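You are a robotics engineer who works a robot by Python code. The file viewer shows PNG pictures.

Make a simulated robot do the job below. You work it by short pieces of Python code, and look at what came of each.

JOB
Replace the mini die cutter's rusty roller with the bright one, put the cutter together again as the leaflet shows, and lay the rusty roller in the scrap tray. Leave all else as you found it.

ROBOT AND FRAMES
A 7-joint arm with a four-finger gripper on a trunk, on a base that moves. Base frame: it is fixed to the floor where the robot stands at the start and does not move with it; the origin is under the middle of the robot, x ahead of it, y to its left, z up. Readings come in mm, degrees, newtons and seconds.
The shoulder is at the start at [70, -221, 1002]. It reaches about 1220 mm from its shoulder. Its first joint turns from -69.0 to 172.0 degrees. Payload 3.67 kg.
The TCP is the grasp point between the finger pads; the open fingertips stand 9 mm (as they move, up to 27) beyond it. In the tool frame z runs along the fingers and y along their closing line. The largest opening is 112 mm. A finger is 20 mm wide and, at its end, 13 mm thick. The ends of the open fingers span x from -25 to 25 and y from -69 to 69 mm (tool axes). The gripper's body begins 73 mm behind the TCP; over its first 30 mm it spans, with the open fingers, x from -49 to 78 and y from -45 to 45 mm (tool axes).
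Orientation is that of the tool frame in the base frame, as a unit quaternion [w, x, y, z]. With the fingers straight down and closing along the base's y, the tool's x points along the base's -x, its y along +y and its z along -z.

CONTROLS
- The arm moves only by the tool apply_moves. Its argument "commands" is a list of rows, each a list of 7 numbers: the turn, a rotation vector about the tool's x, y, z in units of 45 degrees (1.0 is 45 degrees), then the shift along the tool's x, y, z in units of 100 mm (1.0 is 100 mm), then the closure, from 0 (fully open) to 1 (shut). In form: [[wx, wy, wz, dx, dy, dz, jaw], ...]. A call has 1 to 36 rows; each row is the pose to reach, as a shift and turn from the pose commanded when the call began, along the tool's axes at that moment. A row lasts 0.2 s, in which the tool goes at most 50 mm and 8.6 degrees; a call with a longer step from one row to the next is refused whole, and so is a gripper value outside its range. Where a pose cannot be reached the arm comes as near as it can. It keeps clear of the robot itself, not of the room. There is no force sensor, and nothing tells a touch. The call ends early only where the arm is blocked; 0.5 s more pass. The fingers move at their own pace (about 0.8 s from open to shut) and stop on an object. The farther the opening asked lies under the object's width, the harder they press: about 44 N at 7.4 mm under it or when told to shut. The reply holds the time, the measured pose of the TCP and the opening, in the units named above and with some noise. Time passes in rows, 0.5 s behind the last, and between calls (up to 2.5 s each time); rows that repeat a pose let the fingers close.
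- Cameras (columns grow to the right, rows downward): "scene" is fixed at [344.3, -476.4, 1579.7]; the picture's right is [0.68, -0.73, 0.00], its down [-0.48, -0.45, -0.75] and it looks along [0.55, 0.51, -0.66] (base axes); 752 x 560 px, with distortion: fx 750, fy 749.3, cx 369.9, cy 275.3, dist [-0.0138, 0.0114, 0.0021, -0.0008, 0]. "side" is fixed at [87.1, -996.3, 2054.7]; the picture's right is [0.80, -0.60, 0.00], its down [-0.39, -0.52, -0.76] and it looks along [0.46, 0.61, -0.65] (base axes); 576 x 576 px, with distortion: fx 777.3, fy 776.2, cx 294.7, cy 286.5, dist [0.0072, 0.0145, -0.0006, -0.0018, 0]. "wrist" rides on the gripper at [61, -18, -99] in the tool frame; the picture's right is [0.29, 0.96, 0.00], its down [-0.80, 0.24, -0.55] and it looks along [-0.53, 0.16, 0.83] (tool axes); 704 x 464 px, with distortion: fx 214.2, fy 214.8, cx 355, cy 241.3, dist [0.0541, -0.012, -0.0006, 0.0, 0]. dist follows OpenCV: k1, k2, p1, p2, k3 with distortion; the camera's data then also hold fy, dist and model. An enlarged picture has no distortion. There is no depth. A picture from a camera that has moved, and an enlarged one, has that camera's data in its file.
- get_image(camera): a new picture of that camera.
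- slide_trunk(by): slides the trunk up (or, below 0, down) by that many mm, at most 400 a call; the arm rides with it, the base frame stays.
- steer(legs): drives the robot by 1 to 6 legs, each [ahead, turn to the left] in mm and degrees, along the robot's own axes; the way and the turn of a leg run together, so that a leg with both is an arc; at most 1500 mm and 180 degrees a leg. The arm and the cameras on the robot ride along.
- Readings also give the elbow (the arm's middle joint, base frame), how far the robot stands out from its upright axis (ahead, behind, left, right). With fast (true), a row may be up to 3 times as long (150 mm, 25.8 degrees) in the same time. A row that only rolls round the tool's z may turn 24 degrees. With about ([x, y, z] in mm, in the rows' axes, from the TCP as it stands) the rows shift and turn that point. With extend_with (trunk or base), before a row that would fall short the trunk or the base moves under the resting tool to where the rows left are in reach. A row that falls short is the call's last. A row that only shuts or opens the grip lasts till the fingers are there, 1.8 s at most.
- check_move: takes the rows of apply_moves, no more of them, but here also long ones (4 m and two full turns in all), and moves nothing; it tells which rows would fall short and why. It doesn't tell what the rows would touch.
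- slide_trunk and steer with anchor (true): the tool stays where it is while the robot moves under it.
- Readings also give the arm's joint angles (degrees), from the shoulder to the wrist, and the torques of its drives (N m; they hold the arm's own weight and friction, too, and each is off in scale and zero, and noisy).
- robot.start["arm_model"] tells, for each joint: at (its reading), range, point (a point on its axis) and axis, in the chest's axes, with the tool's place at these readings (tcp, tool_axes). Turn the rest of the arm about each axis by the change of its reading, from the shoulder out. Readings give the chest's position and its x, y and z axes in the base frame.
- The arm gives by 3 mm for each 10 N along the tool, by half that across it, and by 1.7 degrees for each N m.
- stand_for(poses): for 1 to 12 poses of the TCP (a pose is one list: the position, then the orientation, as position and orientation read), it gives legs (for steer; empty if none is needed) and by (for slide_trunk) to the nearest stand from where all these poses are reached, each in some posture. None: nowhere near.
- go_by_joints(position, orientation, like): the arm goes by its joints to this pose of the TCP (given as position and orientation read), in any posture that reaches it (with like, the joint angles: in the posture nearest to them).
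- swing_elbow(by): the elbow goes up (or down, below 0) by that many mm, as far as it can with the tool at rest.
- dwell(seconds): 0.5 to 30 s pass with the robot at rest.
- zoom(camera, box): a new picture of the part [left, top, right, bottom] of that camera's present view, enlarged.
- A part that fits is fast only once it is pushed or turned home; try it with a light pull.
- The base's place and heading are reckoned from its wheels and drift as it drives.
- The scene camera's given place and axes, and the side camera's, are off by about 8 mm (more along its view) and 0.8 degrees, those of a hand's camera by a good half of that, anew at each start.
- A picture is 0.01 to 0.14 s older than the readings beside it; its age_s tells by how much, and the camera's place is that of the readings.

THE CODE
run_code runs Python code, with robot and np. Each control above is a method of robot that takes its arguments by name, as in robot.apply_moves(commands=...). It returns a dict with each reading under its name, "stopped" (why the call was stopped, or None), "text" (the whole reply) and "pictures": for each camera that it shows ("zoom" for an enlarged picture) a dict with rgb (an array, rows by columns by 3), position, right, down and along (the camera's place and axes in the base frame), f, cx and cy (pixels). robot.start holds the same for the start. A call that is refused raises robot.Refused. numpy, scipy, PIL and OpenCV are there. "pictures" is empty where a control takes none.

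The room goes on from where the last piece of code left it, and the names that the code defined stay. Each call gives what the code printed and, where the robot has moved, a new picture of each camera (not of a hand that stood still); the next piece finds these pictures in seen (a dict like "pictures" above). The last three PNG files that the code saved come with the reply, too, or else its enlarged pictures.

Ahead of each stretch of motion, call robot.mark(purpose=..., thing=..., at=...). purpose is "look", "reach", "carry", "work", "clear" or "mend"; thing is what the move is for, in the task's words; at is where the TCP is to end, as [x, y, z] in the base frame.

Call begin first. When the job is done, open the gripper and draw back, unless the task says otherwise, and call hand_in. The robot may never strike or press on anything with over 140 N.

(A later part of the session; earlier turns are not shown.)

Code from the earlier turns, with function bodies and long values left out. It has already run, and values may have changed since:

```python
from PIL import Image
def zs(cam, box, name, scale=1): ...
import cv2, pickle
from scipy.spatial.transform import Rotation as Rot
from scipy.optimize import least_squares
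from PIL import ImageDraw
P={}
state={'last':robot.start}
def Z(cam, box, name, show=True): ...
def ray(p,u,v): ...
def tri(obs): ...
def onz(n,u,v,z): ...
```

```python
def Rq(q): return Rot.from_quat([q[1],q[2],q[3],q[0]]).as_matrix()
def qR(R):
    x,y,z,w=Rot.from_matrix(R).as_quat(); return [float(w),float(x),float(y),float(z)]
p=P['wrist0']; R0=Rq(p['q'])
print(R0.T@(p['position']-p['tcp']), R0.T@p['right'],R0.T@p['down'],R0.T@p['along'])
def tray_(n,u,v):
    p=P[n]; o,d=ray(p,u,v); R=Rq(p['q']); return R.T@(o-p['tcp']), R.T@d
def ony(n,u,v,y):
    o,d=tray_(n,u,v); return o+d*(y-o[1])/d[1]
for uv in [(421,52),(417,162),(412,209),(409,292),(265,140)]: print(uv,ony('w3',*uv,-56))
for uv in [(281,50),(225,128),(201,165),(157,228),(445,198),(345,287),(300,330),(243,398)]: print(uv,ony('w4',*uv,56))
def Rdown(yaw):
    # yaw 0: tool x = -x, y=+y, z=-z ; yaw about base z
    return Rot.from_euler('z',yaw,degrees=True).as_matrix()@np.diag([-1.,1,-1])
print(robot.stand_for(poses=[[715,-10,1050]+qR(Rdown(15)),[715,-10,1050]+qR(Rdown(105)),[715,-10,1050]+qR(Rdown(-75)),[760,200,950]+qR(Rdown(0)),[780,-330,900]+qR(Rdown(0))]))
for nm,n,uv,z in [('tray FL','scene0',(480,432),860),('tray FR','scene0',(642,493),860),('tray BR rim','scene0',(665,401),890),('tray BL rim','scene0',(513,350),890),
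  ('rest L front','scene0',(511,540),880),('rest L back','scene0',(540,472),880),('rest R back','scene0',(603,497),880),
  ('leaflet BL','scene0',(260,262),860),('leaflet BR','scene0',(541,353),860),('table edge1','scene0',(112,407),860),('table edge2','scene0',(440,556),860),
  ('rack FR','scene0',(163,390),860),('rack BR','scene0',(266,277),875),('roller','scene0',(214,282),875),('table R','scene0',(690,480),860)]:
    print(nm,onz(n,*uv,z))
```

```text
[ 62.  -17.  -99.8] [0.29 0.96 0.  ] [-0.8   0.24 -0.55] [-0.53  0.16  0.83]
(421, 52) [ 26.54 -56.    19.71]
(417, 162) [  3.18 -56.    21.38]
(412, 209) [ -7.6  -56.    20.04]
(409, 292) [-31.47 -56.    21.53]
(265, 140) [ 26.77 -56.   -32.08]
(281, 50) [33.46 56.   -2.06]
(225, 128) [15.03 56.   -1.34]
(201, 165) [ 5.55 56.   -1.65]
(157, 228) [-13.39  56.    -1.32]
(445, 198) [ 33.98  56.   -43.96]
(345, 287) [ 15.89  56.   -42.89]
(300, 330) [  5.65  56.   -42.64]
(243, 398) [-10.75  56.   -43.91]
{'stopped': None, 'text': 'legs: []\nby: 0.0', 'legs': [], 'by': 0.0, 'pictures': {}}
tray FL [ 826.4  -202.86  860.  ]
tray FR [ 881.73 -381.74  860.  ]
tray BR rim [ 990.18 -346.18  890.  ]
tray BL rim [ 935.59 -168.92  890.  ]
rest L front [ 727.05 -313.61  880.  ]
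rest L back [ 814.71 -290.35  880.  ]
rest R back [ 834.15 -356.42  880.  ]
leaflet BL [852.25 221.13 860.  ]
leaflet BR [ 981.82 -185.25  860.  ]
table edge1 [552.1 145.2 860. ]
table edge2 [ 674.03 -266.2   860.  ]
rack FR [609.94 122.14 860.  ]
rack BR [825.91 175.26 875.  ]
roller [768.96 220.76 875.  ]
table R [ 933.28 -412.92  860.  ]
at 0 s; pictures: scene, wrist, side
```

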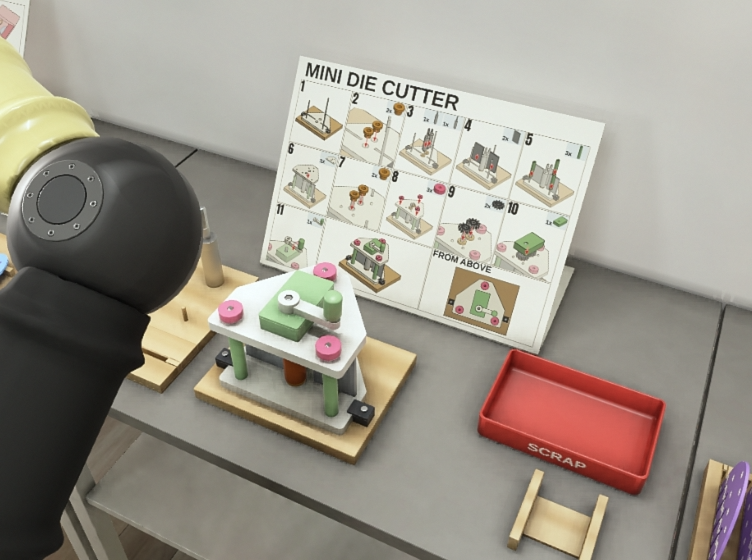

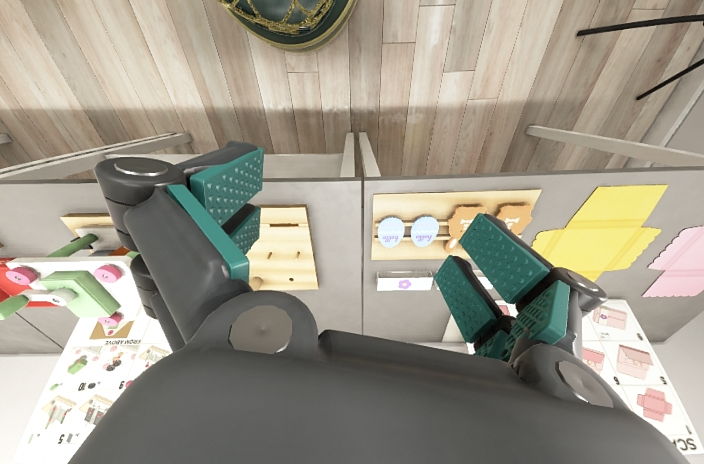

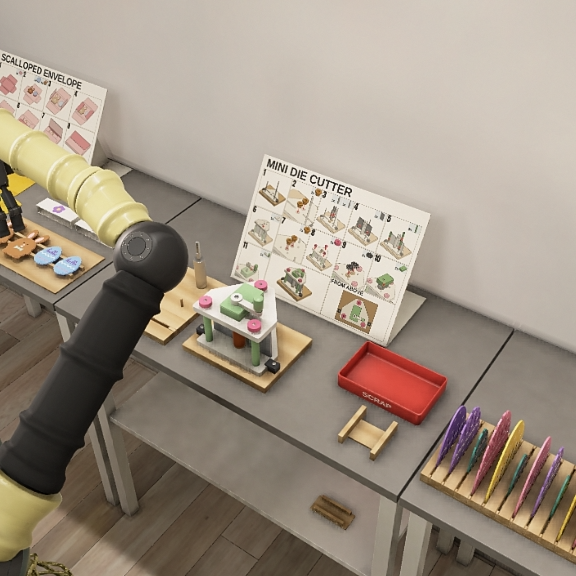

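```python
for i in range(4):
    r=robot.get_image(camera='wrist'); p=r['pictures']['wrist']
    print([k for k in r.keys()], r['text'][:300], p['position'],p['right'],p['along'])
print(P['w1']['position'],P['w3']['position'])
r=robot.check_move(commands=[[0,0,0,0,0,0,0]]); print(r)
```

```text
['stopped', 'text', 'taken', 'pictures'] taken [ 327.6  345.9 1255.7] [-0.29  0.96 -0.  ] [ 0.53  0.16 -0.83]
['stopped', 'text', 'taken', 'pictures'] taken [ 327.6  345.9 1255.7] [-0.29  0.96 -0.  ] [ 0.53  0.16 -0.83]
['stopped', 'text', 'taken', 'pictures'] taken [ 327.6  345.9 1255.7] [-0.29  0.96 -0.  ] [ 0.53  0.16 -0.83]
['stopped', 'text', 'taken', 'pictures'] taken [ 327.6  345.9 1255.7] [-0.29  0.96 -0.  ] [ 0.53  0.16 -0.83]
[ 327.6  345.9 1255.7] [ 327.6  345.9 1255.7]
{'stopped': None, 'text': 'every row is in reach', 'every row is in reach': '', 'pictures': {}}
at 0 s; pictures: scene, wrist, side
```

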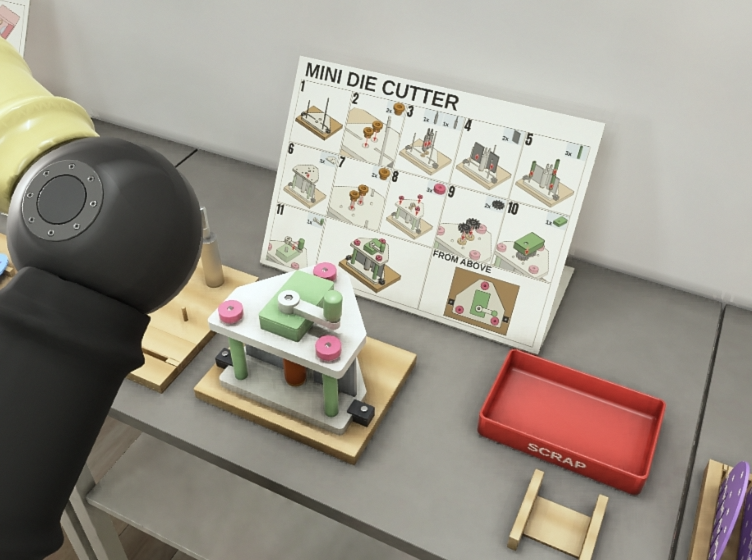

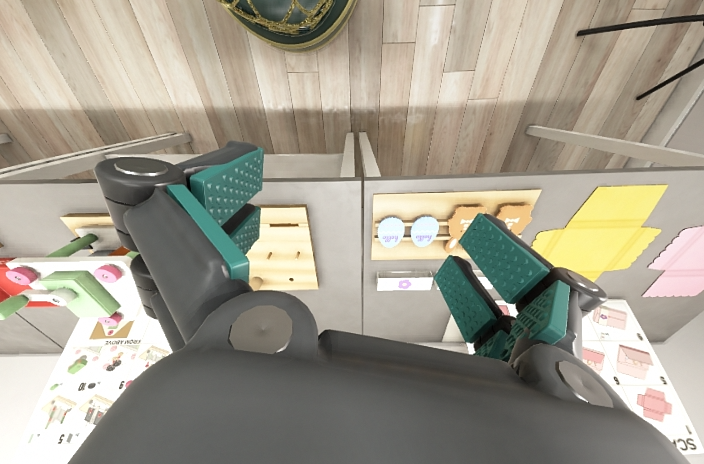

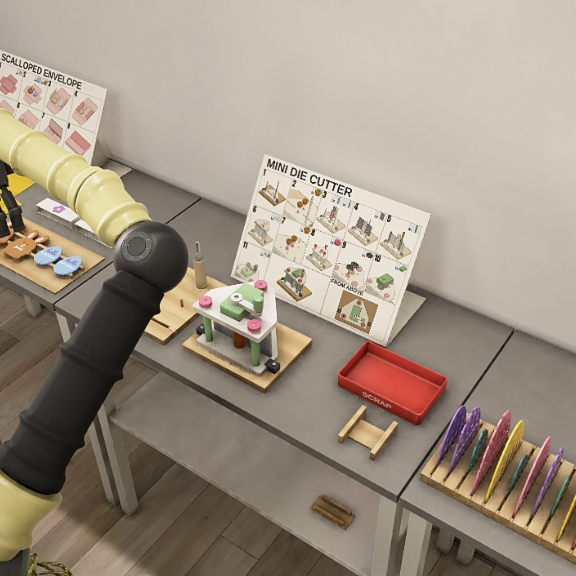

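```python
from scipy.spatial.transform import Slerp
cmd={'p':np.array([389.0,363.0,1155.8]),'R':Rdown(0),'j':0.0}
LOG=[]
def jaw(op): return float(np.clip(1-op/112.0,0,1))
def yaw_of(R): return float(np.degrees(np.arctan2(-R[0,1],R[1,1])))
def rows_from(poses):
    rows=[]
    for p,R,j in poses:
        w=Rot.from_matrix(cmd['R'].T@R).as_rotvec(degrees=True)/45.0
        d=cmd['R'].T@(np.array(p)-cmd['p'])/100.0
        rows.append([float(x) for x in list(w)+list(d)+[j]])
    return rows
def send(poses,quiet=False,**kw):
    r=None
    for i in range(0,len(poses),36):
        ch=poses[i:i+36]
        r=robot.apply_moves(commands=rows_from(ch),**kw)
        cmd['p']=np.array(ch[-1][0],float);cmd['R']=ch[-1][1];cmd['j']=ch[-1][2]
        state['last']=r
        LOG.append(dict(cp=cmd['p'].copy(),cR=cmd['R'].copy(),j=cmd['j'],r={k:v for k,v in r.items() if k!='pictures'},pics={c:{k:v for k,v in pp.items() if k!='rgb'} for c,pp in r['pictures'].items()}))
        if r['stopped']:
            print('STOPPED',r['stopped'],r['text']); break
    if not quiet: rep(r)
    return r
def rep(r):
    R=Rq(r['orientation']); e=Rot.from_matrix(R@cmd['R'].T).as_rotvec(degrees=True)
    print('t',r['clock'],'cmd',cmd['p'],'yaw %.1f'%yaw_of(cmd['R']),'| err',np.array(r['position'])-cmd['p'],'rot',e,'open',r['opening'],'j %.3f'%cmd['j'])
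    print('   J',r['joint angles'],'T',r['joint torques'],'elbow',r['elbow'])
def path(wps,v=40.,w=7.5,blend=25.,ease=True,start=None):
    """wps: list of (p,R,j); None keeps the former. v mm per row, w deg per row"""
    s=start or (cmd['p'],cmd['R'],cmd['j'])
    pts=[(np.array(s[0],float),s[1],s[2])]
    for p,R,j in wps:
        q=pts[-1]; pts.append((q[0] if p is None else np.array(p,float), q[1] if R is None else R, q[2] if j is None else j))
    # dense polyline
    D=[];T=[0.]
    for a,b in zip(pts[:-1],pts[1:]):
        ang=np.degrees(Rot.from_matrix(a[1].T@b[1]).magnitude())
        T.append(T[-1]+max(np.linalg.norm(b[0]-a[0])/v,ang/w,1e-3))
    T=np.array(T); sl=Slerp(T,Rot.from_matrix([x[1] for x in pts])); Pp=np.array([x[0] for x in pts]); Jj=np.array([x[2] for x in pts])
    def pos(t):
        p=np.array([np.interp(t,T,Pp[:,k]) for k in range(3)])
        for i in range(1,len(T)-1):
            v1=(Pp[i]-Pp[i-1])/(T[i]-T[i-1]); v2=(Pp[i+1]-Pp[i])/(T[i+1]-T[i])
            h=min(blend/max(np.linalg.norm(v1),np.linalg.norm(v2),1e-6),0.5*(T[i]-T[i-1]),0.5*(T[i+1]-T[i]))
            if abs(t-T[i])<h: p=p+(v2-v1)*(h-abs(t-T[i]))**2/(4*h)
        return p
    L=T[-1]
    if ease and L>1.5:
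        n=int(np.ceil(L+1)); sp=np.ones(n); sp[0]=.55; sp[-1]=.45; ts=np.cumsum(sp)/sp.sum()*L
    else:
        n=max(1,int(np.ceil(L-1e-6))); ts=np.arange(1,n+1)/n*L
    ts=np.clip(ts,0,L)
    return [(pos(t),sl(t).as_matrix(),float(np.interp(t,T,Jj))) for t in ts]
def go(wps,**kw): return send(path(wps,**kw))
def chk(poses):
    return robot.check_move(commands=rows_from(poses))['text']
pl=path([([580,190,1150],Rdown(-25),0.2)])
print(chk(path([([580,190,1150],Rdown(-25),0.2),([713,-10,1100],Rdown(-74),0.5)])))
robot.mark(purpose='reach',thing='crank',at=[713,-10,1040])
r=send(pl); print(r['text']); print(r['pictures'].keys())
```

```text
every row is in reach
t 2.1 cmd [ 580.  190. 1150.] yaw -25.0 | err [ 1.6 -0.8 -1.2] rot [ 0.22 -0.05  0.18] open 89.8 j 0.200
   J [119.8, 10.0, 97.5, 91.3, 120.2, 100.5, -68.9] T [35.63, 7.68, 16.13, -12.6, 0.18, -0.09, -0.53] elbow [517.5, -275.3, 1264.3]
clock: 2.1
position: [581.6, 189.2, 1148.8]
orientation: [0.0, 0.215, 0.977, 0.002]
opening: 89.8
joint angles: [119.8, 10.0, 97.5, 91.3, 120.2, 100.5, -68.9]
joint torques: [35.63, 7.68, 16.13, -12.6, 0.18, -0.09, -0.53]
elbow: [517.5, -275.3, 1264.3]
joints allow a turn about the tool's z of: [270.0, -110.0]
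trunk travel left (down, up): [-450.0, 390.0]
robot x, y, heading: [0.1, -0.1, -0.1]
stands out: [637.0, 280.0, 300.0, 350.0]
chest position: [0.3, -0.6, 1001.2]
chest axes: [[1.0, 0.0001, 0.0], [-0.0001, 1.0, -0.0001], [0.0, 0.0001, 1.0]]
dict_keys([])
at 2 s; pictures: scene, wrist, side
```

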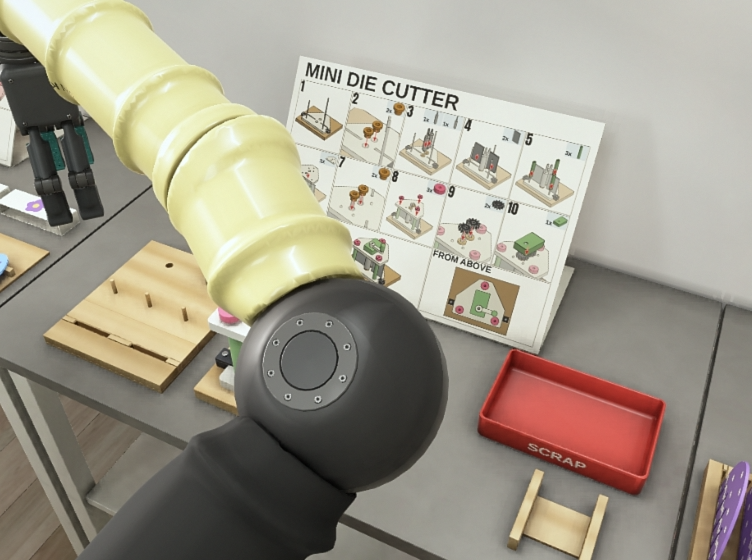

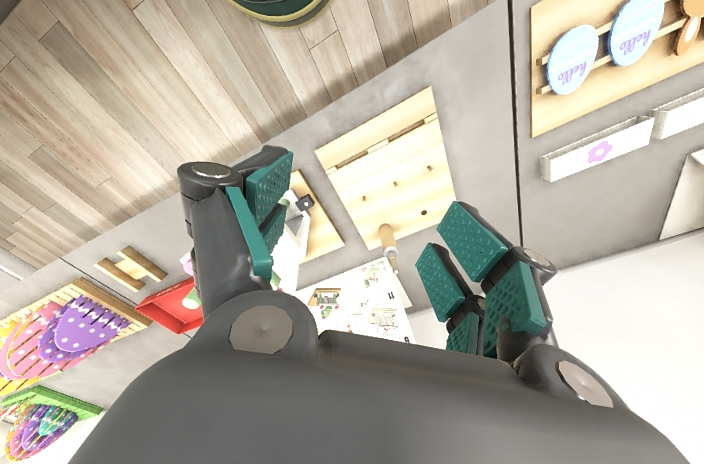

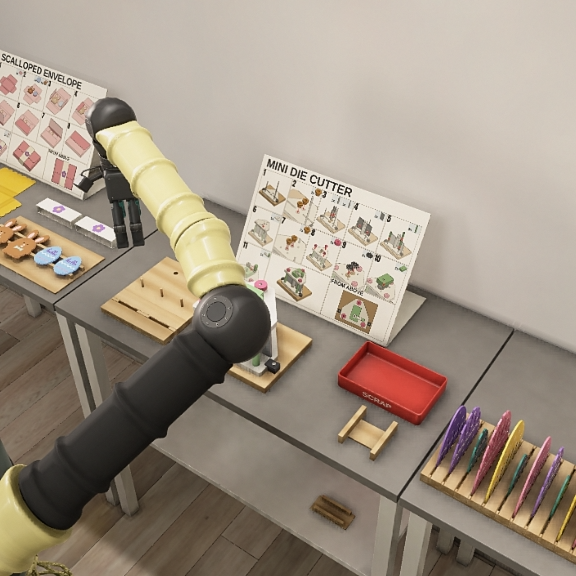

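```python
def Z(cam, box, name, show=True):
    r = robot.zoom(camera=cam, box=[float(b) for b in box])
    p = dict(r['pictures']['zoom']); p['cam']=cam
    p['tcp']=np.array(state['last']['position']); p['q']=np.array(state['last']['orientation']); p['cp']=cmd['p'].copy(); p['cR']=cmd['R'].copy(); p['open']=state['last']['opening']
    P[name]=p
    if show: Image.fromarray(p['rgb']).save(name+'.png')
    return p
p=Z('wrist',[290,70,470,290],'w5');Z('scene',[0,120,130,235],'s3');Z('scene',[35,230,255,395],'s4')
R=Rq(p['q']); print(p['position'],R.T@(p['position']-p['tcp']), cmd['R'].T@(p['position']-cmd['p']), cmd['R'].T@p['right'],cmd['R'].T@p['along'])
np.set_printoptions(precision=4); print(cmd['R'].T@p['right'],cmd['R'].T@p['along'],R0.T@P['wrist0']['right'],R0.T@P['wrist0']['along']); np.set_printoptions(precision=2)
```

```text
[ 516.8  198.6 1249.7] [  62.85  -18.28 -100.92] [ 60.91 -18.92 -99.7 ] [ 0.29  0.96 -0.01] [-0.53  0.16  0.83]
[ 0.289   0.9574 -0.0054] [-0.5293  0.1645  0.8323] [0.2864 0.9581 0.0013] [-0.5315  0.1578  0.8322]
at 2 s; pictures: w5.png, s3.png, s4.png
```

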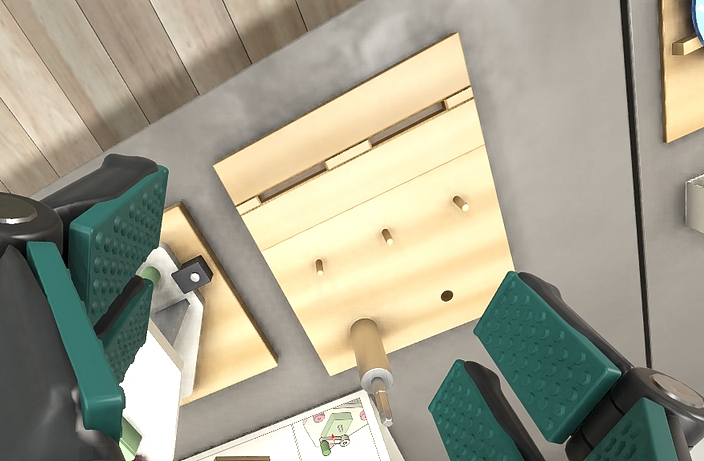

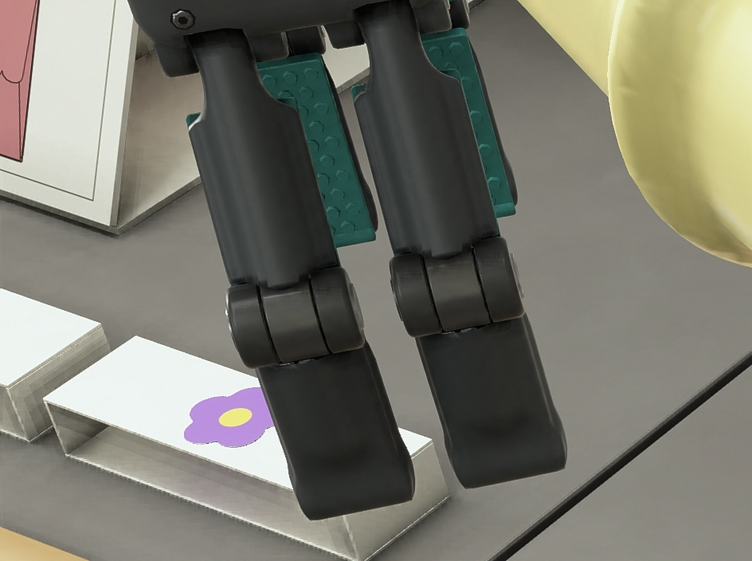

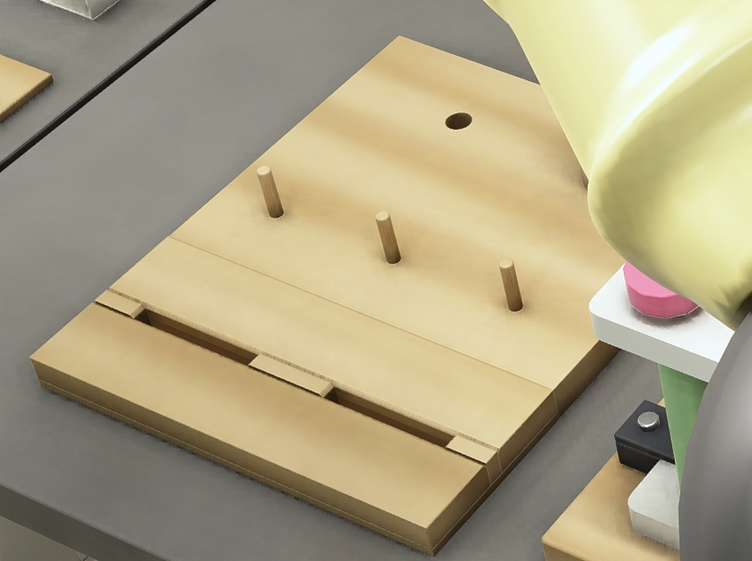

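```python
r=go([([695,35,1125],Rdown(-62),0.3)])
Z('wrist',[250,80,470,260],'w6')
```

```text
t 4.2 cmd [ 695.   35. 1125.] yaw -62.0 | err [ 0.2 -0.2  1.1] rot [ 0.31  0.08 -0.01] open 79.0 j 0.300
   J [119.5, 23.2, 89.1, 90.3, 117.5, 100.1, -48.6] T [38.31, 0.71, 16.76, -12.06, 0.3, -0.18, -0.59] elbow [498.8, -392.9, 1244.0]
at 4 s; pictures: scene, wrist, side, w6.png
```

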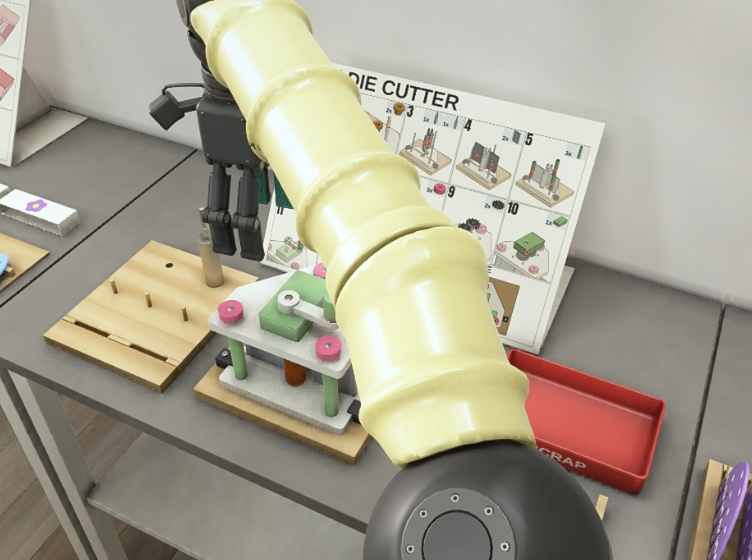

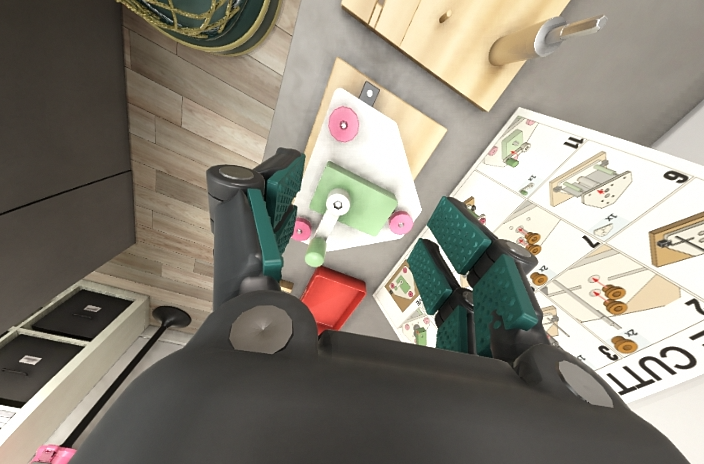

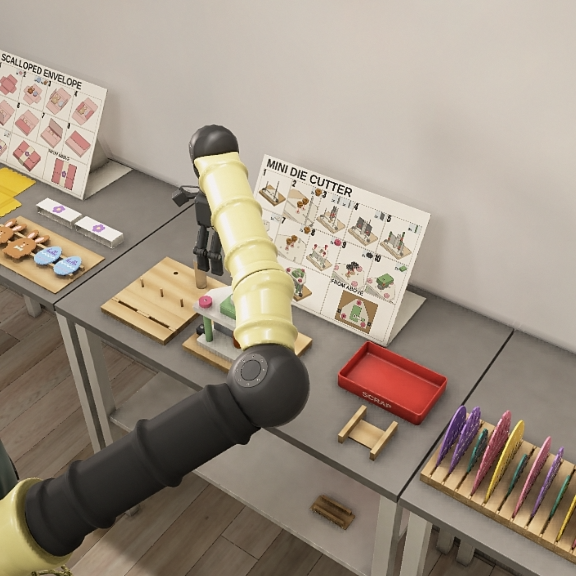

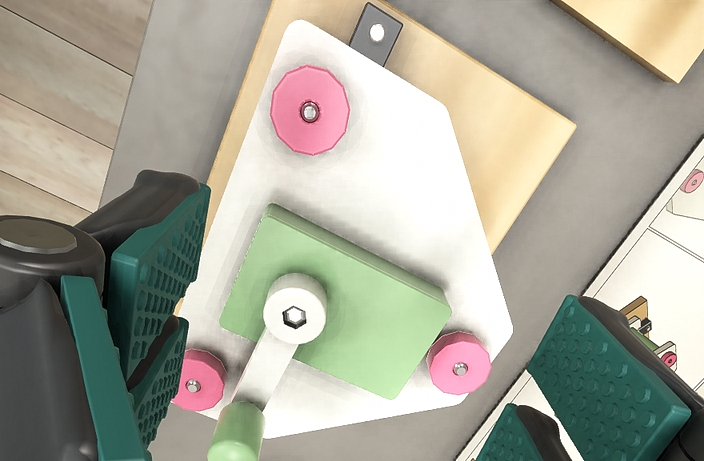

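```python
import time
def proj(p,X):
    X=np.atleast_2d(X)-p['position']
    z=X@p['along']; x=X@p['right']/z; y=X@p['down']/z
    if 'dist' in p:
        k1,k2,p1,p2,k3=p['dist']; r2=x*x+y*y; f=1+k1*r2+k2*r2**2+k3*r2**3
        x,y=x*f+2*p1*x*y+p2*(r2+2*x*x), y*f+p1*(r2+2*y*y)+2*p2*x*y
    return np.stack([x*p['f']+p['cx'],y*p.get('fy',p['f'])+p['cy']],1)
SZ={'wrist':(704,464,214.2),'scene':(752,560,750.),'side':(576,576,777.3)}
def MOS(cam,box,name,mag=6):
    W,H,f0=SZ[cam]; tw,th=W/mag,H/mag
    nx=max(1,int(np.ceil((box[2]-box[0]-4)/(tw-6)))); ny=max(1,int(np.ceil((box[3]-box[1]-4)/(th-6))))
    xs=np.linspace(box[0],box[2]-tw,nx) if nx>1 else [(box[0]+box[2]-tw)/2]
    ys=np.linspace(box[1],box[3]-th,ny) if ny>1 else [(box[1]+box[3]-th)/2]
    tiles=[Z(cam,[max(0,x),max(0,y),min(W,x+tw),min(H,y+th)],'_t',False) for y in ys for x in xs]
    f=f0*mag
    x0=min(-t['cx']/t['f'] for t in tiles);x1=max((t['rgb'].shape[1]-t['cx'])/t['f'] for t in tiles)
    y0=min(-t['cy']/t['f'] for t in tiles);y1=max((t['rgb'].shape[0]-t['cy'])/t['f'] for t in tiles)
    cx,cy=-x0*f,-y0*f; w,h=int((x1-x0)*f),int((y1-y0)*f)
    acc=np.zeros((h,w,3),np.float32); ws=np.zeros((h,w),np.float32)
    for t in tiles:
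        s=f/t['f']; M=np.array([[s,0,cx-s*t['cx']],[0,s,cy-s*t['cy']]])
        hh,ww=t['rgb'].shape[:2]
        wt=np.minimum.outer(np.minimum(np.arange(hh),np.arange(hh)[::-1]),np.minimum(np.arange(ww),np.arange(ww)[::-1])).astype(np.float32).clip(0,20)
        wt=cv2.warpAffine(wt,M,(w,h)); acc+=cv2.warpAffine(t['rgb'].astype(np.float32),M,(w,h),flags=cv2.INTER_CUBIC,borderMode=cv2.BORDER_REPLICATE)*wt[...,None]; ws+=wt
    p=dict(tiles[0]); p.update(rgb=(acc/np.maximum(ws,1e-6)[...,None]).clip(0,255).astype(np.uint8),f=f,cx=cx,cy=cy)
    P[name]=p; return p
def save(name,fn=None): Image.fromarray(P[name]['rgb']).save((fn or name)+'.png')
t0=time.time(); p=MOS('wrist',[275,50,455,275],'m1'); print(time.time()-t0,p['rgb'].shape); save('m1')
Z('wrist',[440,0,704,174],'w7');Z('scene',[180,180,305,273],'s5')
```

```text
8.322253227233887 (1314, 1076, 3)
at 4 s; pictures: m1.png, w7.png, s5.png
```

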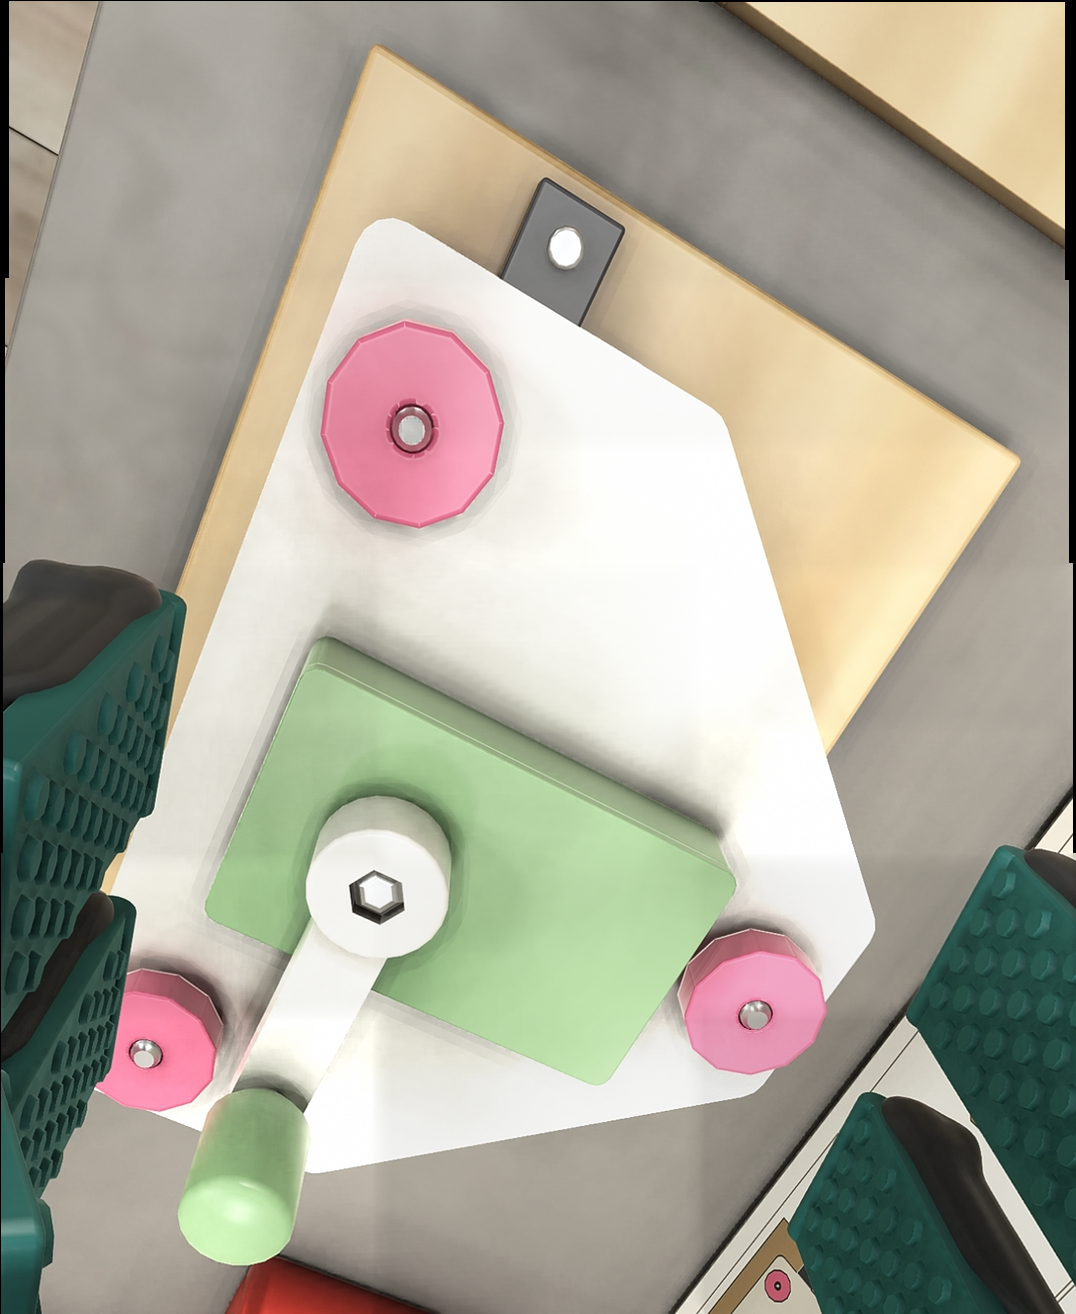

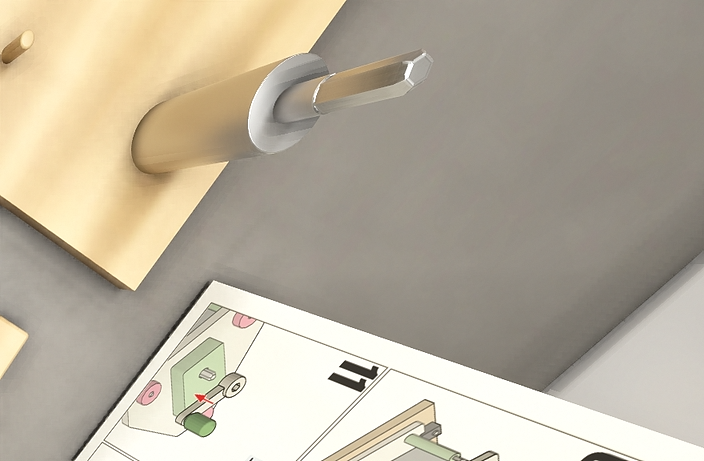

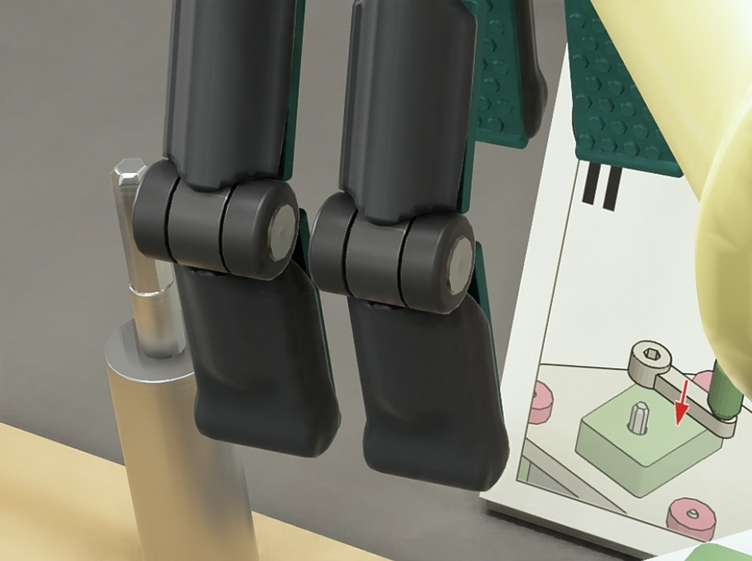

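```python
OBS={
'nutL':[('s1',130,226),('d1',107,155),('w1',373,237),('m1',411,428)],
'nutR':[('s1',550,383),('d1',362,280),('w1',119,238),('m1',145,1055)],
'nutB':[('s1',536,61),('d1',395,71),('w1',381,371),('m1',755,1016)],
'hub':[('s1',381,183),('d1',269,141),('w1',234,305),('m1',377,897)],
'clL':[('s1',108,424),('d1',87,295),('w5',195,277),('m1',565,246),('s4',648,419)],
'bFL':[('s2',29,293),('m1',376,47)],
'bBL':[('m1',1018,461),('w5',276,364),('w7',26,333)],
'bFR':[('s2',531,505),('w1',246,57)],
'rFL':[('s4',30,357),('w2',440,74),('w5',458,35)],
'rFR':[('s4',427,528),('w5',214,165)],
'rBL':[('s4',399,36),('w2',488,415)],
'rBR':[('w5',329,375),('w7',135,290),('s1',251,98)],
'peg1':[('s4',263,170),('w5',465,208),('w2',396,289)],
'peg2':[('s4',382,215),('w5',391,241),('w2',275,292)],
'peg3':[('s4',506,263),('w5',321,272),('w7',27,37)],
'hole':[('s4',458,121),('w5',447,296),('w2',375,374)],
'rtip':[('s5',128,166),('w7',420,68),('w5',389,421)],
'lBL':[('s5',480,496),('w7',212,281),('w5',364,391),('s1',258,34)],
}
def crops(items,fn,h=16,s=5,cols=8):
    n=len(items); rows=(n+cols-1)//cols; T=2*h*s
    im=Image.new('RGB',(cols*T,rows*T)); dr=ImageDraw.Draw(im)
    for i,(lab,nm,u,v) in enumerate(items):
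        M=np.array([[s,0,T/2-s*u],[0,s,T/2-s*v]],float)
        c=cv2.warpAffine(P[nm]['rgb'],M,(T,T),flags=cv2.INTER_CUBIC)
        x,y=(i%cols)*T,(i//cols)*T; im.paste(Image.fromarray(c),(x,y))
        for a,b in [(-14,-4),(4,14)]:
            dr.line([x+T/2+a,y+T/2,x+T/2+b,y+T/2],fill=(0,0,255)); dr.line([x+T/2,y+T/2+a,x+T/2,y+T/2+b],fill=(0,0,255))
        dr.text((x+2,y+2),f'{lab} {nm} {u:.0f},{v:.0f}',fill=(255,0,0))
    im.save(fn)
crops([(k,)+o for k,v in OBS.items() for o in v],'a.png')
```

```text
at 4 s; pictures: a.png
```

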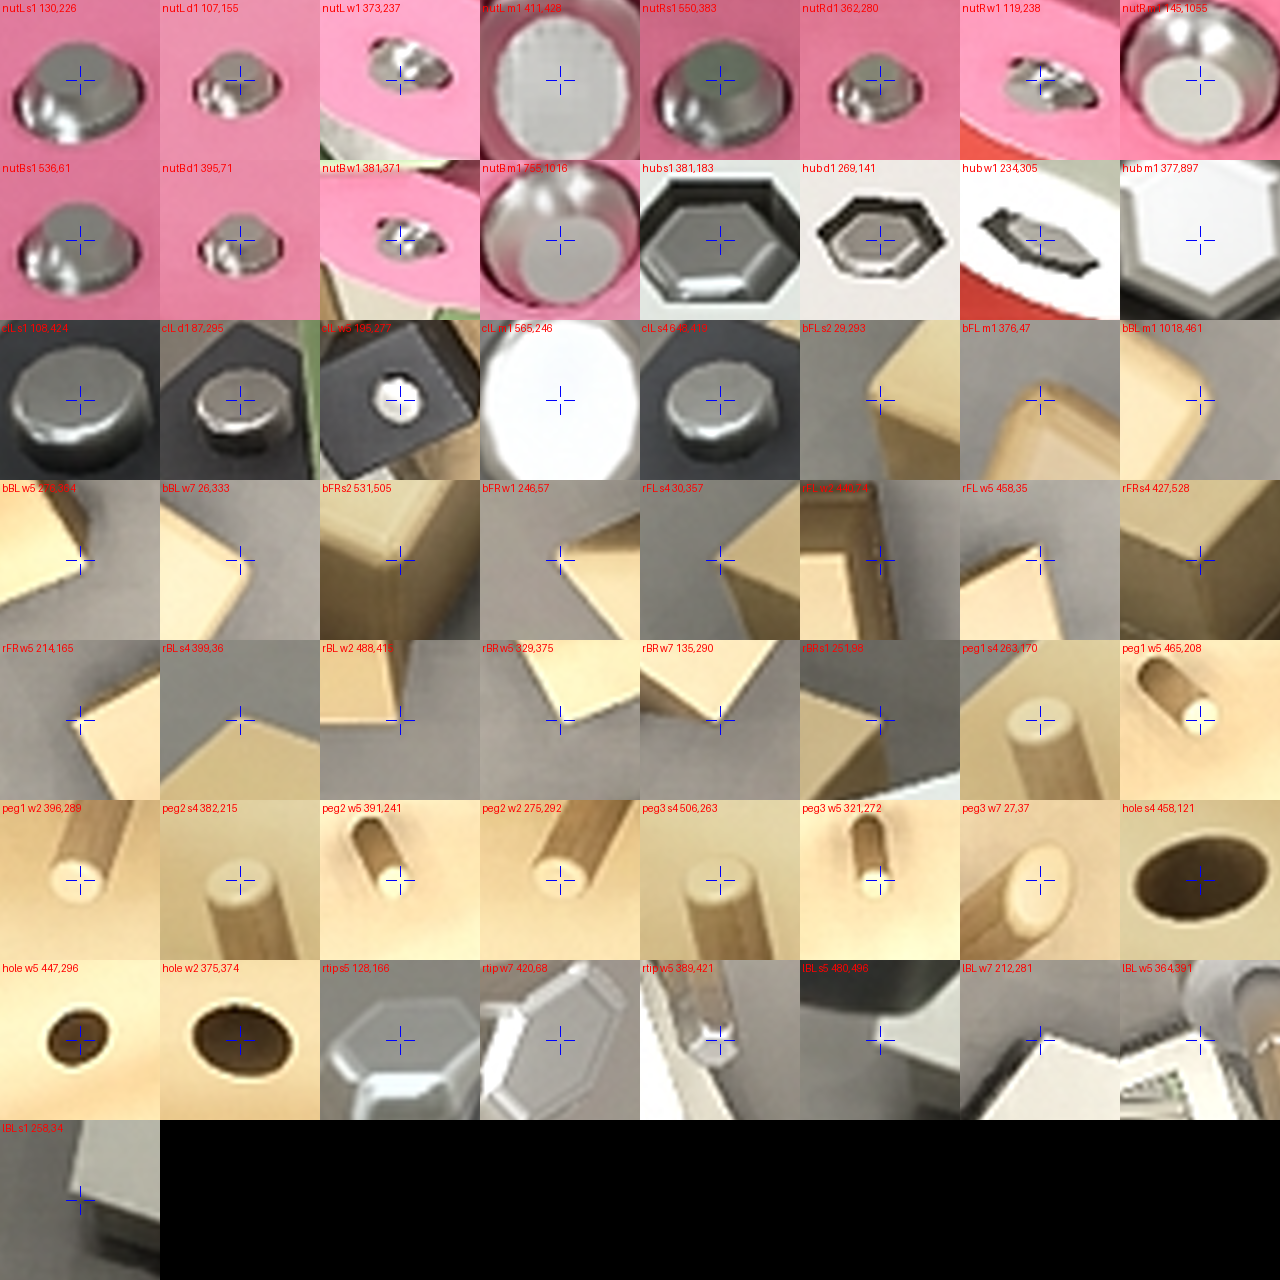

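```python
OBS={
'nutL':[('s1',129.3,223.2),('d1',106.7,153.3),('w1',372.3,235.8),('m1',411.2,429.3)],
'nutR':[('s1',550.3,381),('d1',361.7,278.3),('w1',118,239.5),('m1',143.6,1058.7)],
'nutB':[('s1',535.6,58.4),('d1',395.3,69.3),('w1',381.3,371.5),('m1',757,1020)],
'hub':[('s1',380,183),('d1',268.8,140.5),('w1',234,305.5),('m1',377,897)],
'clL':[('s1',107.5,421.5),('d1',87.3,293.7),('w5',194.7,277),('m1',565,246),('s4',648,417.6)],
'bFL':[('s2',27,292),('m1',375,45)],
'bBL':[('m1',1021,461),('w5',277,365),('w7',28,334)],
'bFR':[('s2',528.5,506),('w1',245.5,55.5)],
'rFL':[('s4',29,357),('w2',433.7,72.7),('w5',457,32)],
'rFR':[('s4',426,527.5),('w5',212.7,165)],
'rBL':[('s4',399,35),('w2',487,415.5)],
'rBR':[('w5',329.7,376),('w7',134.7,290.3),('s1',251.5,98)],
'peg1':[('s4',263,170.3),('w5',465,207.5),('w2',395.3,289)],
'peg2':[('s4',382,215.3),('w5',390,241),('w2',275,291.5)],
'peg3':[('s4',506,263),('w5',320.3,272.3),('w7',27,38.7)],
'hole':[('s4',458.2,120.5),('w5',446.5,295.3),('w2',375.3,374.2)],
'rtip':[('s5',129,164.5),('w7',419.7,68),('w5',387.6,422)],
'lBL':[('s5',479,495),('w7',212.3,279.7),('w5',363.5,389.3),('s1',256,32)],
}
def camR(p): return np.stack([p['right'],p['down'],p['along']],1)
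def orth(M):
    U,_,Vt=np.linalg.svd(M); return U@Vt
# given mount (tool frame)
MR0=orth(R0.T@camR(P['wrist0'])); Mt0=np.array([61.,-18.,-99.3])
def stopkey(p): return tuple(np.round(p['position'],1))+tuple(np.round(p['right'],3))
def toolpose_given(p):
    R=orth(camR(p))@MR0.T; return p['position']-R@Mt0,R
def rv(v): return Rot.from_rotvec(np.radians(v)).as_matrix()
CAL={'wrist':np.zeros(6),'scene':np.zeros(6),'side':np.zeros(6),'stops':{}}
def toolpose(p,cal=None):
    cal=cal or CAL
    t,R=toolpose_given(p); s=cal['stops'].get(stopkey(p))
    if s is not None: t=t+s[:3]; R=rv(s[3:])@R
    return t,R
def C(n,cal=None):
    cal=cal or CAL
    p=P[n] if isinstance(n,str) else n; q=dict(p); c=cal[p['cam']]
    if p['cam']=='wrist':
        t,R=toolpose(p,cal); q['position']=t+R@(Mt0+c[:3]); Rc=R@rv(c[3:])@MR0
    else:
        q['position']=p['position']+c[:3]; Rc=rv(c[3:])@orth(camR(p))
    q['right'],q['down'],q['along']=Rc.T
    return q
def CT(n,cal=None):
    cal=cal or CAL
    p=P[n] if isinstance(n,str) else n; q=dict(p); c=cal['wrist']
    q['position']=Mt0+c[:3]; q['right'],q['down'],q['along']=(rv(c[3:])@MR0).T
    return q
# pad tip corners: (pic,u,v,xsign*(outer=1/inner=0),yside)
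PADS=[('w3',421,51,25,-1),('w3',417,163,5,-1),('w3',412,208,-5,-1),('w3',409,293,-25,-1),('w4',281,49,25,1),('w4',224,128,5,1),('w4',201,164,-5,1),('w4',156,228,-25,1),
('w5',167,168,25,-1),('w5',160,250,5,-1),('w5',153,281,-5,-1),('w5',511,270,25,1),('w5',473,331,5,1),('w5',457,359,-5,1),('w5',428,408,-25,1),
('m1',186,600,25,-1),('m1',154,815,5,-1),('m1',135,903,-5,-1),('m1',1000,845,25,1),('m1',907,1015,5,1),('m1',864,1093,-5,1),('m1',788,1232,-25,1)]
for n in ['w3','w4','w1','w2']: P[n]['open']=112.
def BA(verbose=True,sp=0.6,sr=0.2,extra=None):
    names=list(OBS); stops=sorted({stopkey(P[o[0]]) for v in OBS.values() for o in v if P[o[0]]['cam']=='wrist'})
    X0=np.array([PT[k] if k in PT else tri([(C(o[0]),o[1],o[2]) for o in OBS[k]])[0] for k in names])
    pk=sorted({stopkey(P[o[0]]) for o in PADS})
    x0=np.concatenate([CAL['wrist'],CAL['scene'],CAL['side']]+[CAL['stops'].get(s,np.zeros(6)) for s in stops]+[X0.ravel(),np.full(len(pk),15.),[0,0,0]])
    def unp(x):
        cal={'wrist':x[:6],'scene':x[6:12],'side':x[12:18],'stops':{s:x[18+6*i:24+6*i] for i,s in enumerate(stops)}}
        k=18+6*len(stops); X=x[k:k+3*len(names)].reshape(-1,3); return cal,X,x[k+3*len(names):]
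    def res(x,det=False):
        cal,X,g=unp(x); out=[]; cs={}; D=[]
        for k,Xk in zip(names,X):
            for o in OBS[k]:
                n=o[0]
                if n not in cs: cs[n]=C(n,cal)
                e=(proj(cs[n],Xk)[0]-o[1:3])/(o[3] if len(o)>3 else 1.0); out+=list(e); D.append((k,n,e))
        for n,u,v,xx,ys in PADS:
            c=CT(n,cal); Xp=np.array([np.sign(xx)*(abs(xx)+(g[-3] if abs(xx)>10 else g[-2])),ys*(P[n]['open']/2+g[-1]),g[pk.index(stopkey(P[n]))]])
            e=(proj(c,Xp)[0]-(u,v))/(c['f']/300); out+=list(e); D.append(('pad',n,e))
        out+=list(g[-3:]/1.0)
        out+=list(cal['wrist']/[4,4,4,.5,.5,.5])+list(cal['scene']/[8,8,8,.8,.8,.8])+list(cal['side']/[8,8,8,.8,.8,.8])
        for s in stops: out+=list(cal['stops'][s]/[sp,sp,sp,sr,sr,sr])
        if extra: out+=list(extra(dict(zip(names,X)),cal))
        return D if det else np.array(out)
    s=least_squares(res,x0,loss='soft_l1',f_scale=2.0)
    cal,X,g=unp(s.x); CAL.update(cal); PT.update(dict(zip(names,X)))
    cov=np.linalg.inv(s.jac.T@s.jac); sd=np.sqrt(np.diag(cov))
    if verbose:
        print('cost',s.cost,'n',len(s.fun)); 
        for i,k in enumerate(['wrist','scene','side']): print(k,cal[k],'sd',sd[6*i:6*i+6])
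        for k in stops: print(k[:3],cal['stops'][k])
        k0=18+6*len(stops)
        for i,k in enumerate(names): print(k,X[i],sd[k0+3*i:k0+3*i+3])
        print('pads',[(k[:3],round(z,1)) for k,z in zip(pk,g)],g[-3:])
        print('big',[(k,n,e) for k,n,e in res(s.x,True) if np.linalg.norm(e)>2])
PT={}
BA()
```

```text
cost 17.97045726305548 n 197
wrist [-5.63 -5.13 -0.06 -0.61 -0.04  0.1 ] sd [0.69 0.59 3.51 0.19 0.17 0.11]
scene [-9.77  1.81  0.61 -0.04 -0.01  1.06] sd [2.68 2.69 3.85 0.18 0.22 0.15]
side [-1.4   4.13 -1.05 -0.32  0.44 -0.51] sd [5.75 5.67 5.8  0.2  0.25 0.22]
(np.float64(327.6), np.float64(345.9), np.float64(1255.7)) [-0.05 -0.08 -0.12  0.02  0.03  0.02]
(np.float64(516.8), np.float64(198.6), np.float64(1249.7)) [-0.    0.15  0.2   0.13  0.09  0.06]
(np.float64(648.9), np.float64(81.3), np.float64(1224.1)) [ 0.11 -0.11 -0.08 -0.07 -0.05 -0.05]
nutL [ 657.12   52.95 1006.22] [0.93 0.74 3.68]
nutR [ 694.43  -65.1  1006.1 ] [1.   1.02 3.68]
nutB [ 774.78   25.22 1006.02] [1.16 0.92 3.78]
hub [ 698.79    0.51 1026.92] [0.96 0.86 3.68]
clL [661.88  90.16 899.85] [1.18 0.91 3.87]
bFL [609.45  87.32 879.18] [1.2  0.93 3.9 ]
bBL [772.8  139.06 879.09] [1.76 1.17 4.74]
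bFR [ 674.56 -120.75  879.87] [1.31 1.28 3.86]
rFL [526.77 302.97 878.41] [1.27 0.84 3.9 ]
rFR [584.11 122.18 878.51] [1.22 1.08 3.91]
rBL [736.63 368.87 878.94] [1.76 1.08 4.16]
rBR [793.85 188.67 878.69] [1.63 1.26 4.18]
peg1 [636.46 306.16 902.2 ] [1.38 0.84 3.94]
peg2 [654.55 249.13 902.27] [1.32 0.83 3.89]
peg3 [672.75 192.11 901.77] [1.27 1.   3.98]
hole [721.4  301.6  878.87] [1.59 0.97 4.05]
rtip [ 745.43  225.34 1007.89] [1.29 1.01 3.93]
lBL [822.32 222.18 869.98] [1.78 1.43 4.29]
pads [((np.float64(327.6), np.float64(345.9), np.float64(1255.7)), np.float64(4.6)), ((np.float64(516.8), np.float64(198.6), np.float64(1249.7)), np.float64(13.5)), ((np.float64(648.9), np.float64(81.3), np.float64(1224.1)), np.float64(16.6))] [-0.21 -0.19 -0.32]
big []
at 4 s; pictures: none, as the robot has not moved
```

```python
import inspect
def BA(verbose=True,sp=0.6,sr=0.2,extra=None):
    names=list(OBS); stops=sorted({stopkey(P[o[0]]) for v in OBS.values() for o in v if P[o[0]]['cam']=='wrist'})
    X0=np.array([PT[k] if k in PT else tri([(C(o[0]),o[1],o[2]) for o in OBS[k]])[0] for k in names])
    pk=sorted({P[o[0]]['open'] for o in PADS})
    x0=np.concatenate([CAL['wrist'],CAL['scene'],CAL['side']]+[CAL['stops'].get(s,np.zeros(6)) for s in stops]+[X0.ravel(),np.full(len(pk),15.),[0,0,0]])
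    bypic={}
    for i,k in enumerate(names):
        for o in OBS[k]: bypic.setdefault(o[0],[]).append((i,o[1],o[2],o[3] if len(o)>3 else 1.0))
    bypic={n:np.array(v) for n,v in bypic.items()}
    def unp(x):
        cal={'wrist':x[:6],'scene':x[6:12],'side':x[12:18],'stops':{s:x[18+6*i:24+6*i] for i,s in enumerate(stops)}}
        k=18+6*len(stops); X=x[k:k+3*len(names)].reshape(-1,3); return cal,X,x[k+3*len(names):]
    def res(x,det=False):
        cal,X,g=unp(x); out=[]; D=[]
        for n,a in bypic.items():
            e=(proj(C(n,cal),X[a[:,0].astype(int)])-a[:,1:3])/a[:,3:4]; out+=list(e.ravel())
            if det: D+=[(names[int(i)],n,ee) for i,ee in zip(a[:,0],e)]
        cs={}
        for n,u,v,xx,ys in PADS:
            if n not in cs: cs[n]=CT(n,cal)
            c=cs[n]; Xp=np.array([np.sign(xx)*(abs(xx)+(g[-3] if abs(xx)>10 else g[-2])),ys*(P[n]['open']/2+g[-1]),g[pk.index(P[n]['open'])]])
            e=(proj(c,Xp)[0]-(u,v))/(c['f']/300); out+=list(e); D.append(('pad',n,e))
        out+=list(g[-3:]/1.0); out.append((g[pk.index(112.)]-8.8)/0.4)
        out+=list(cal['wrist']/[4,4,4,.5,.5,.5])+list(cal['scene']/[8,8,8,.8,.8,.8])+list(cal['side']/[8,8,8,.8,.8,.8])
        for s in stops: out+=list(cal['stops'][s]/[sp,sp,sp,sr,sr,sr])
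        if extra: out+=list(extra(dict(zip(names,X)),cal))
        return D if det else np.array(out)
    s=least_squares(res,x0,loss='soft_l1',f_scale=2.0)
    cal,X,g=unp(s.x); CAL.update(cal); PT.update(dict(zip(names,X)))
    cov=np.linalg.inv(s.jac.T@s.jac); sd=np.sqrt(np.diag(cov))
    if verbose:
        print('cost',s.cost,'n',len(s.fun)); 
        for i,k in enumerate(['wrist','scene','side']): print(k,cal[k],'sd',sd[6*i:6*i+6])
        for k in stops: print(np.array(k[:3]),cal['stops'][k])
        k0=18+6*len(stops)
        for i,k in enumerate(names): print(k,X[i],sd[k0+3*i:k0+3*i+3])
        print('pads',[(k,round(float(z),1)) for k,z in zip(pk,g)],g[-3:])
        print('big',[(k,n,e) for k,n,e in res(s.x,True) if np.linalg.norm(e)>2])
BA(False); print(CAL['wrist'],PT['hub'],PT['nutL'],PT['rFR'])
YAW=17.4
h=PT['hub']
r=go([([h[0],h[1],1078],Rdown(YAW-90),jaw(48))],v=30)
MOS('wrist',[265,60,455,300],'m2'); save('m2')
```

```text
[-5.49 -5.13  3.76 -0.58 -0.02  0.11] [ 698.62    0.53 1023.09] [ 656.93   52.96 1002.39] [583.8  122.12 874.64]
t 5.2 cmd [ 698.62    0.53 1078.  ] yaw -72.6 | err [-2.42 -1.83 -0.2 ] rot [ 0.34 -0.11 -0.25] open 47.6 j 0.571
   J [118.5, 27.6, 85.8, 95.5, 116.0, 96.3, -38.7] T [38.82, -1.33, 17.35, -11.97, 0.36, -0.13, -0.52] elbow [492.4, -430.8, 1225.0]
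at 5 s; pictures: scene, wrist, side, m2.png
```

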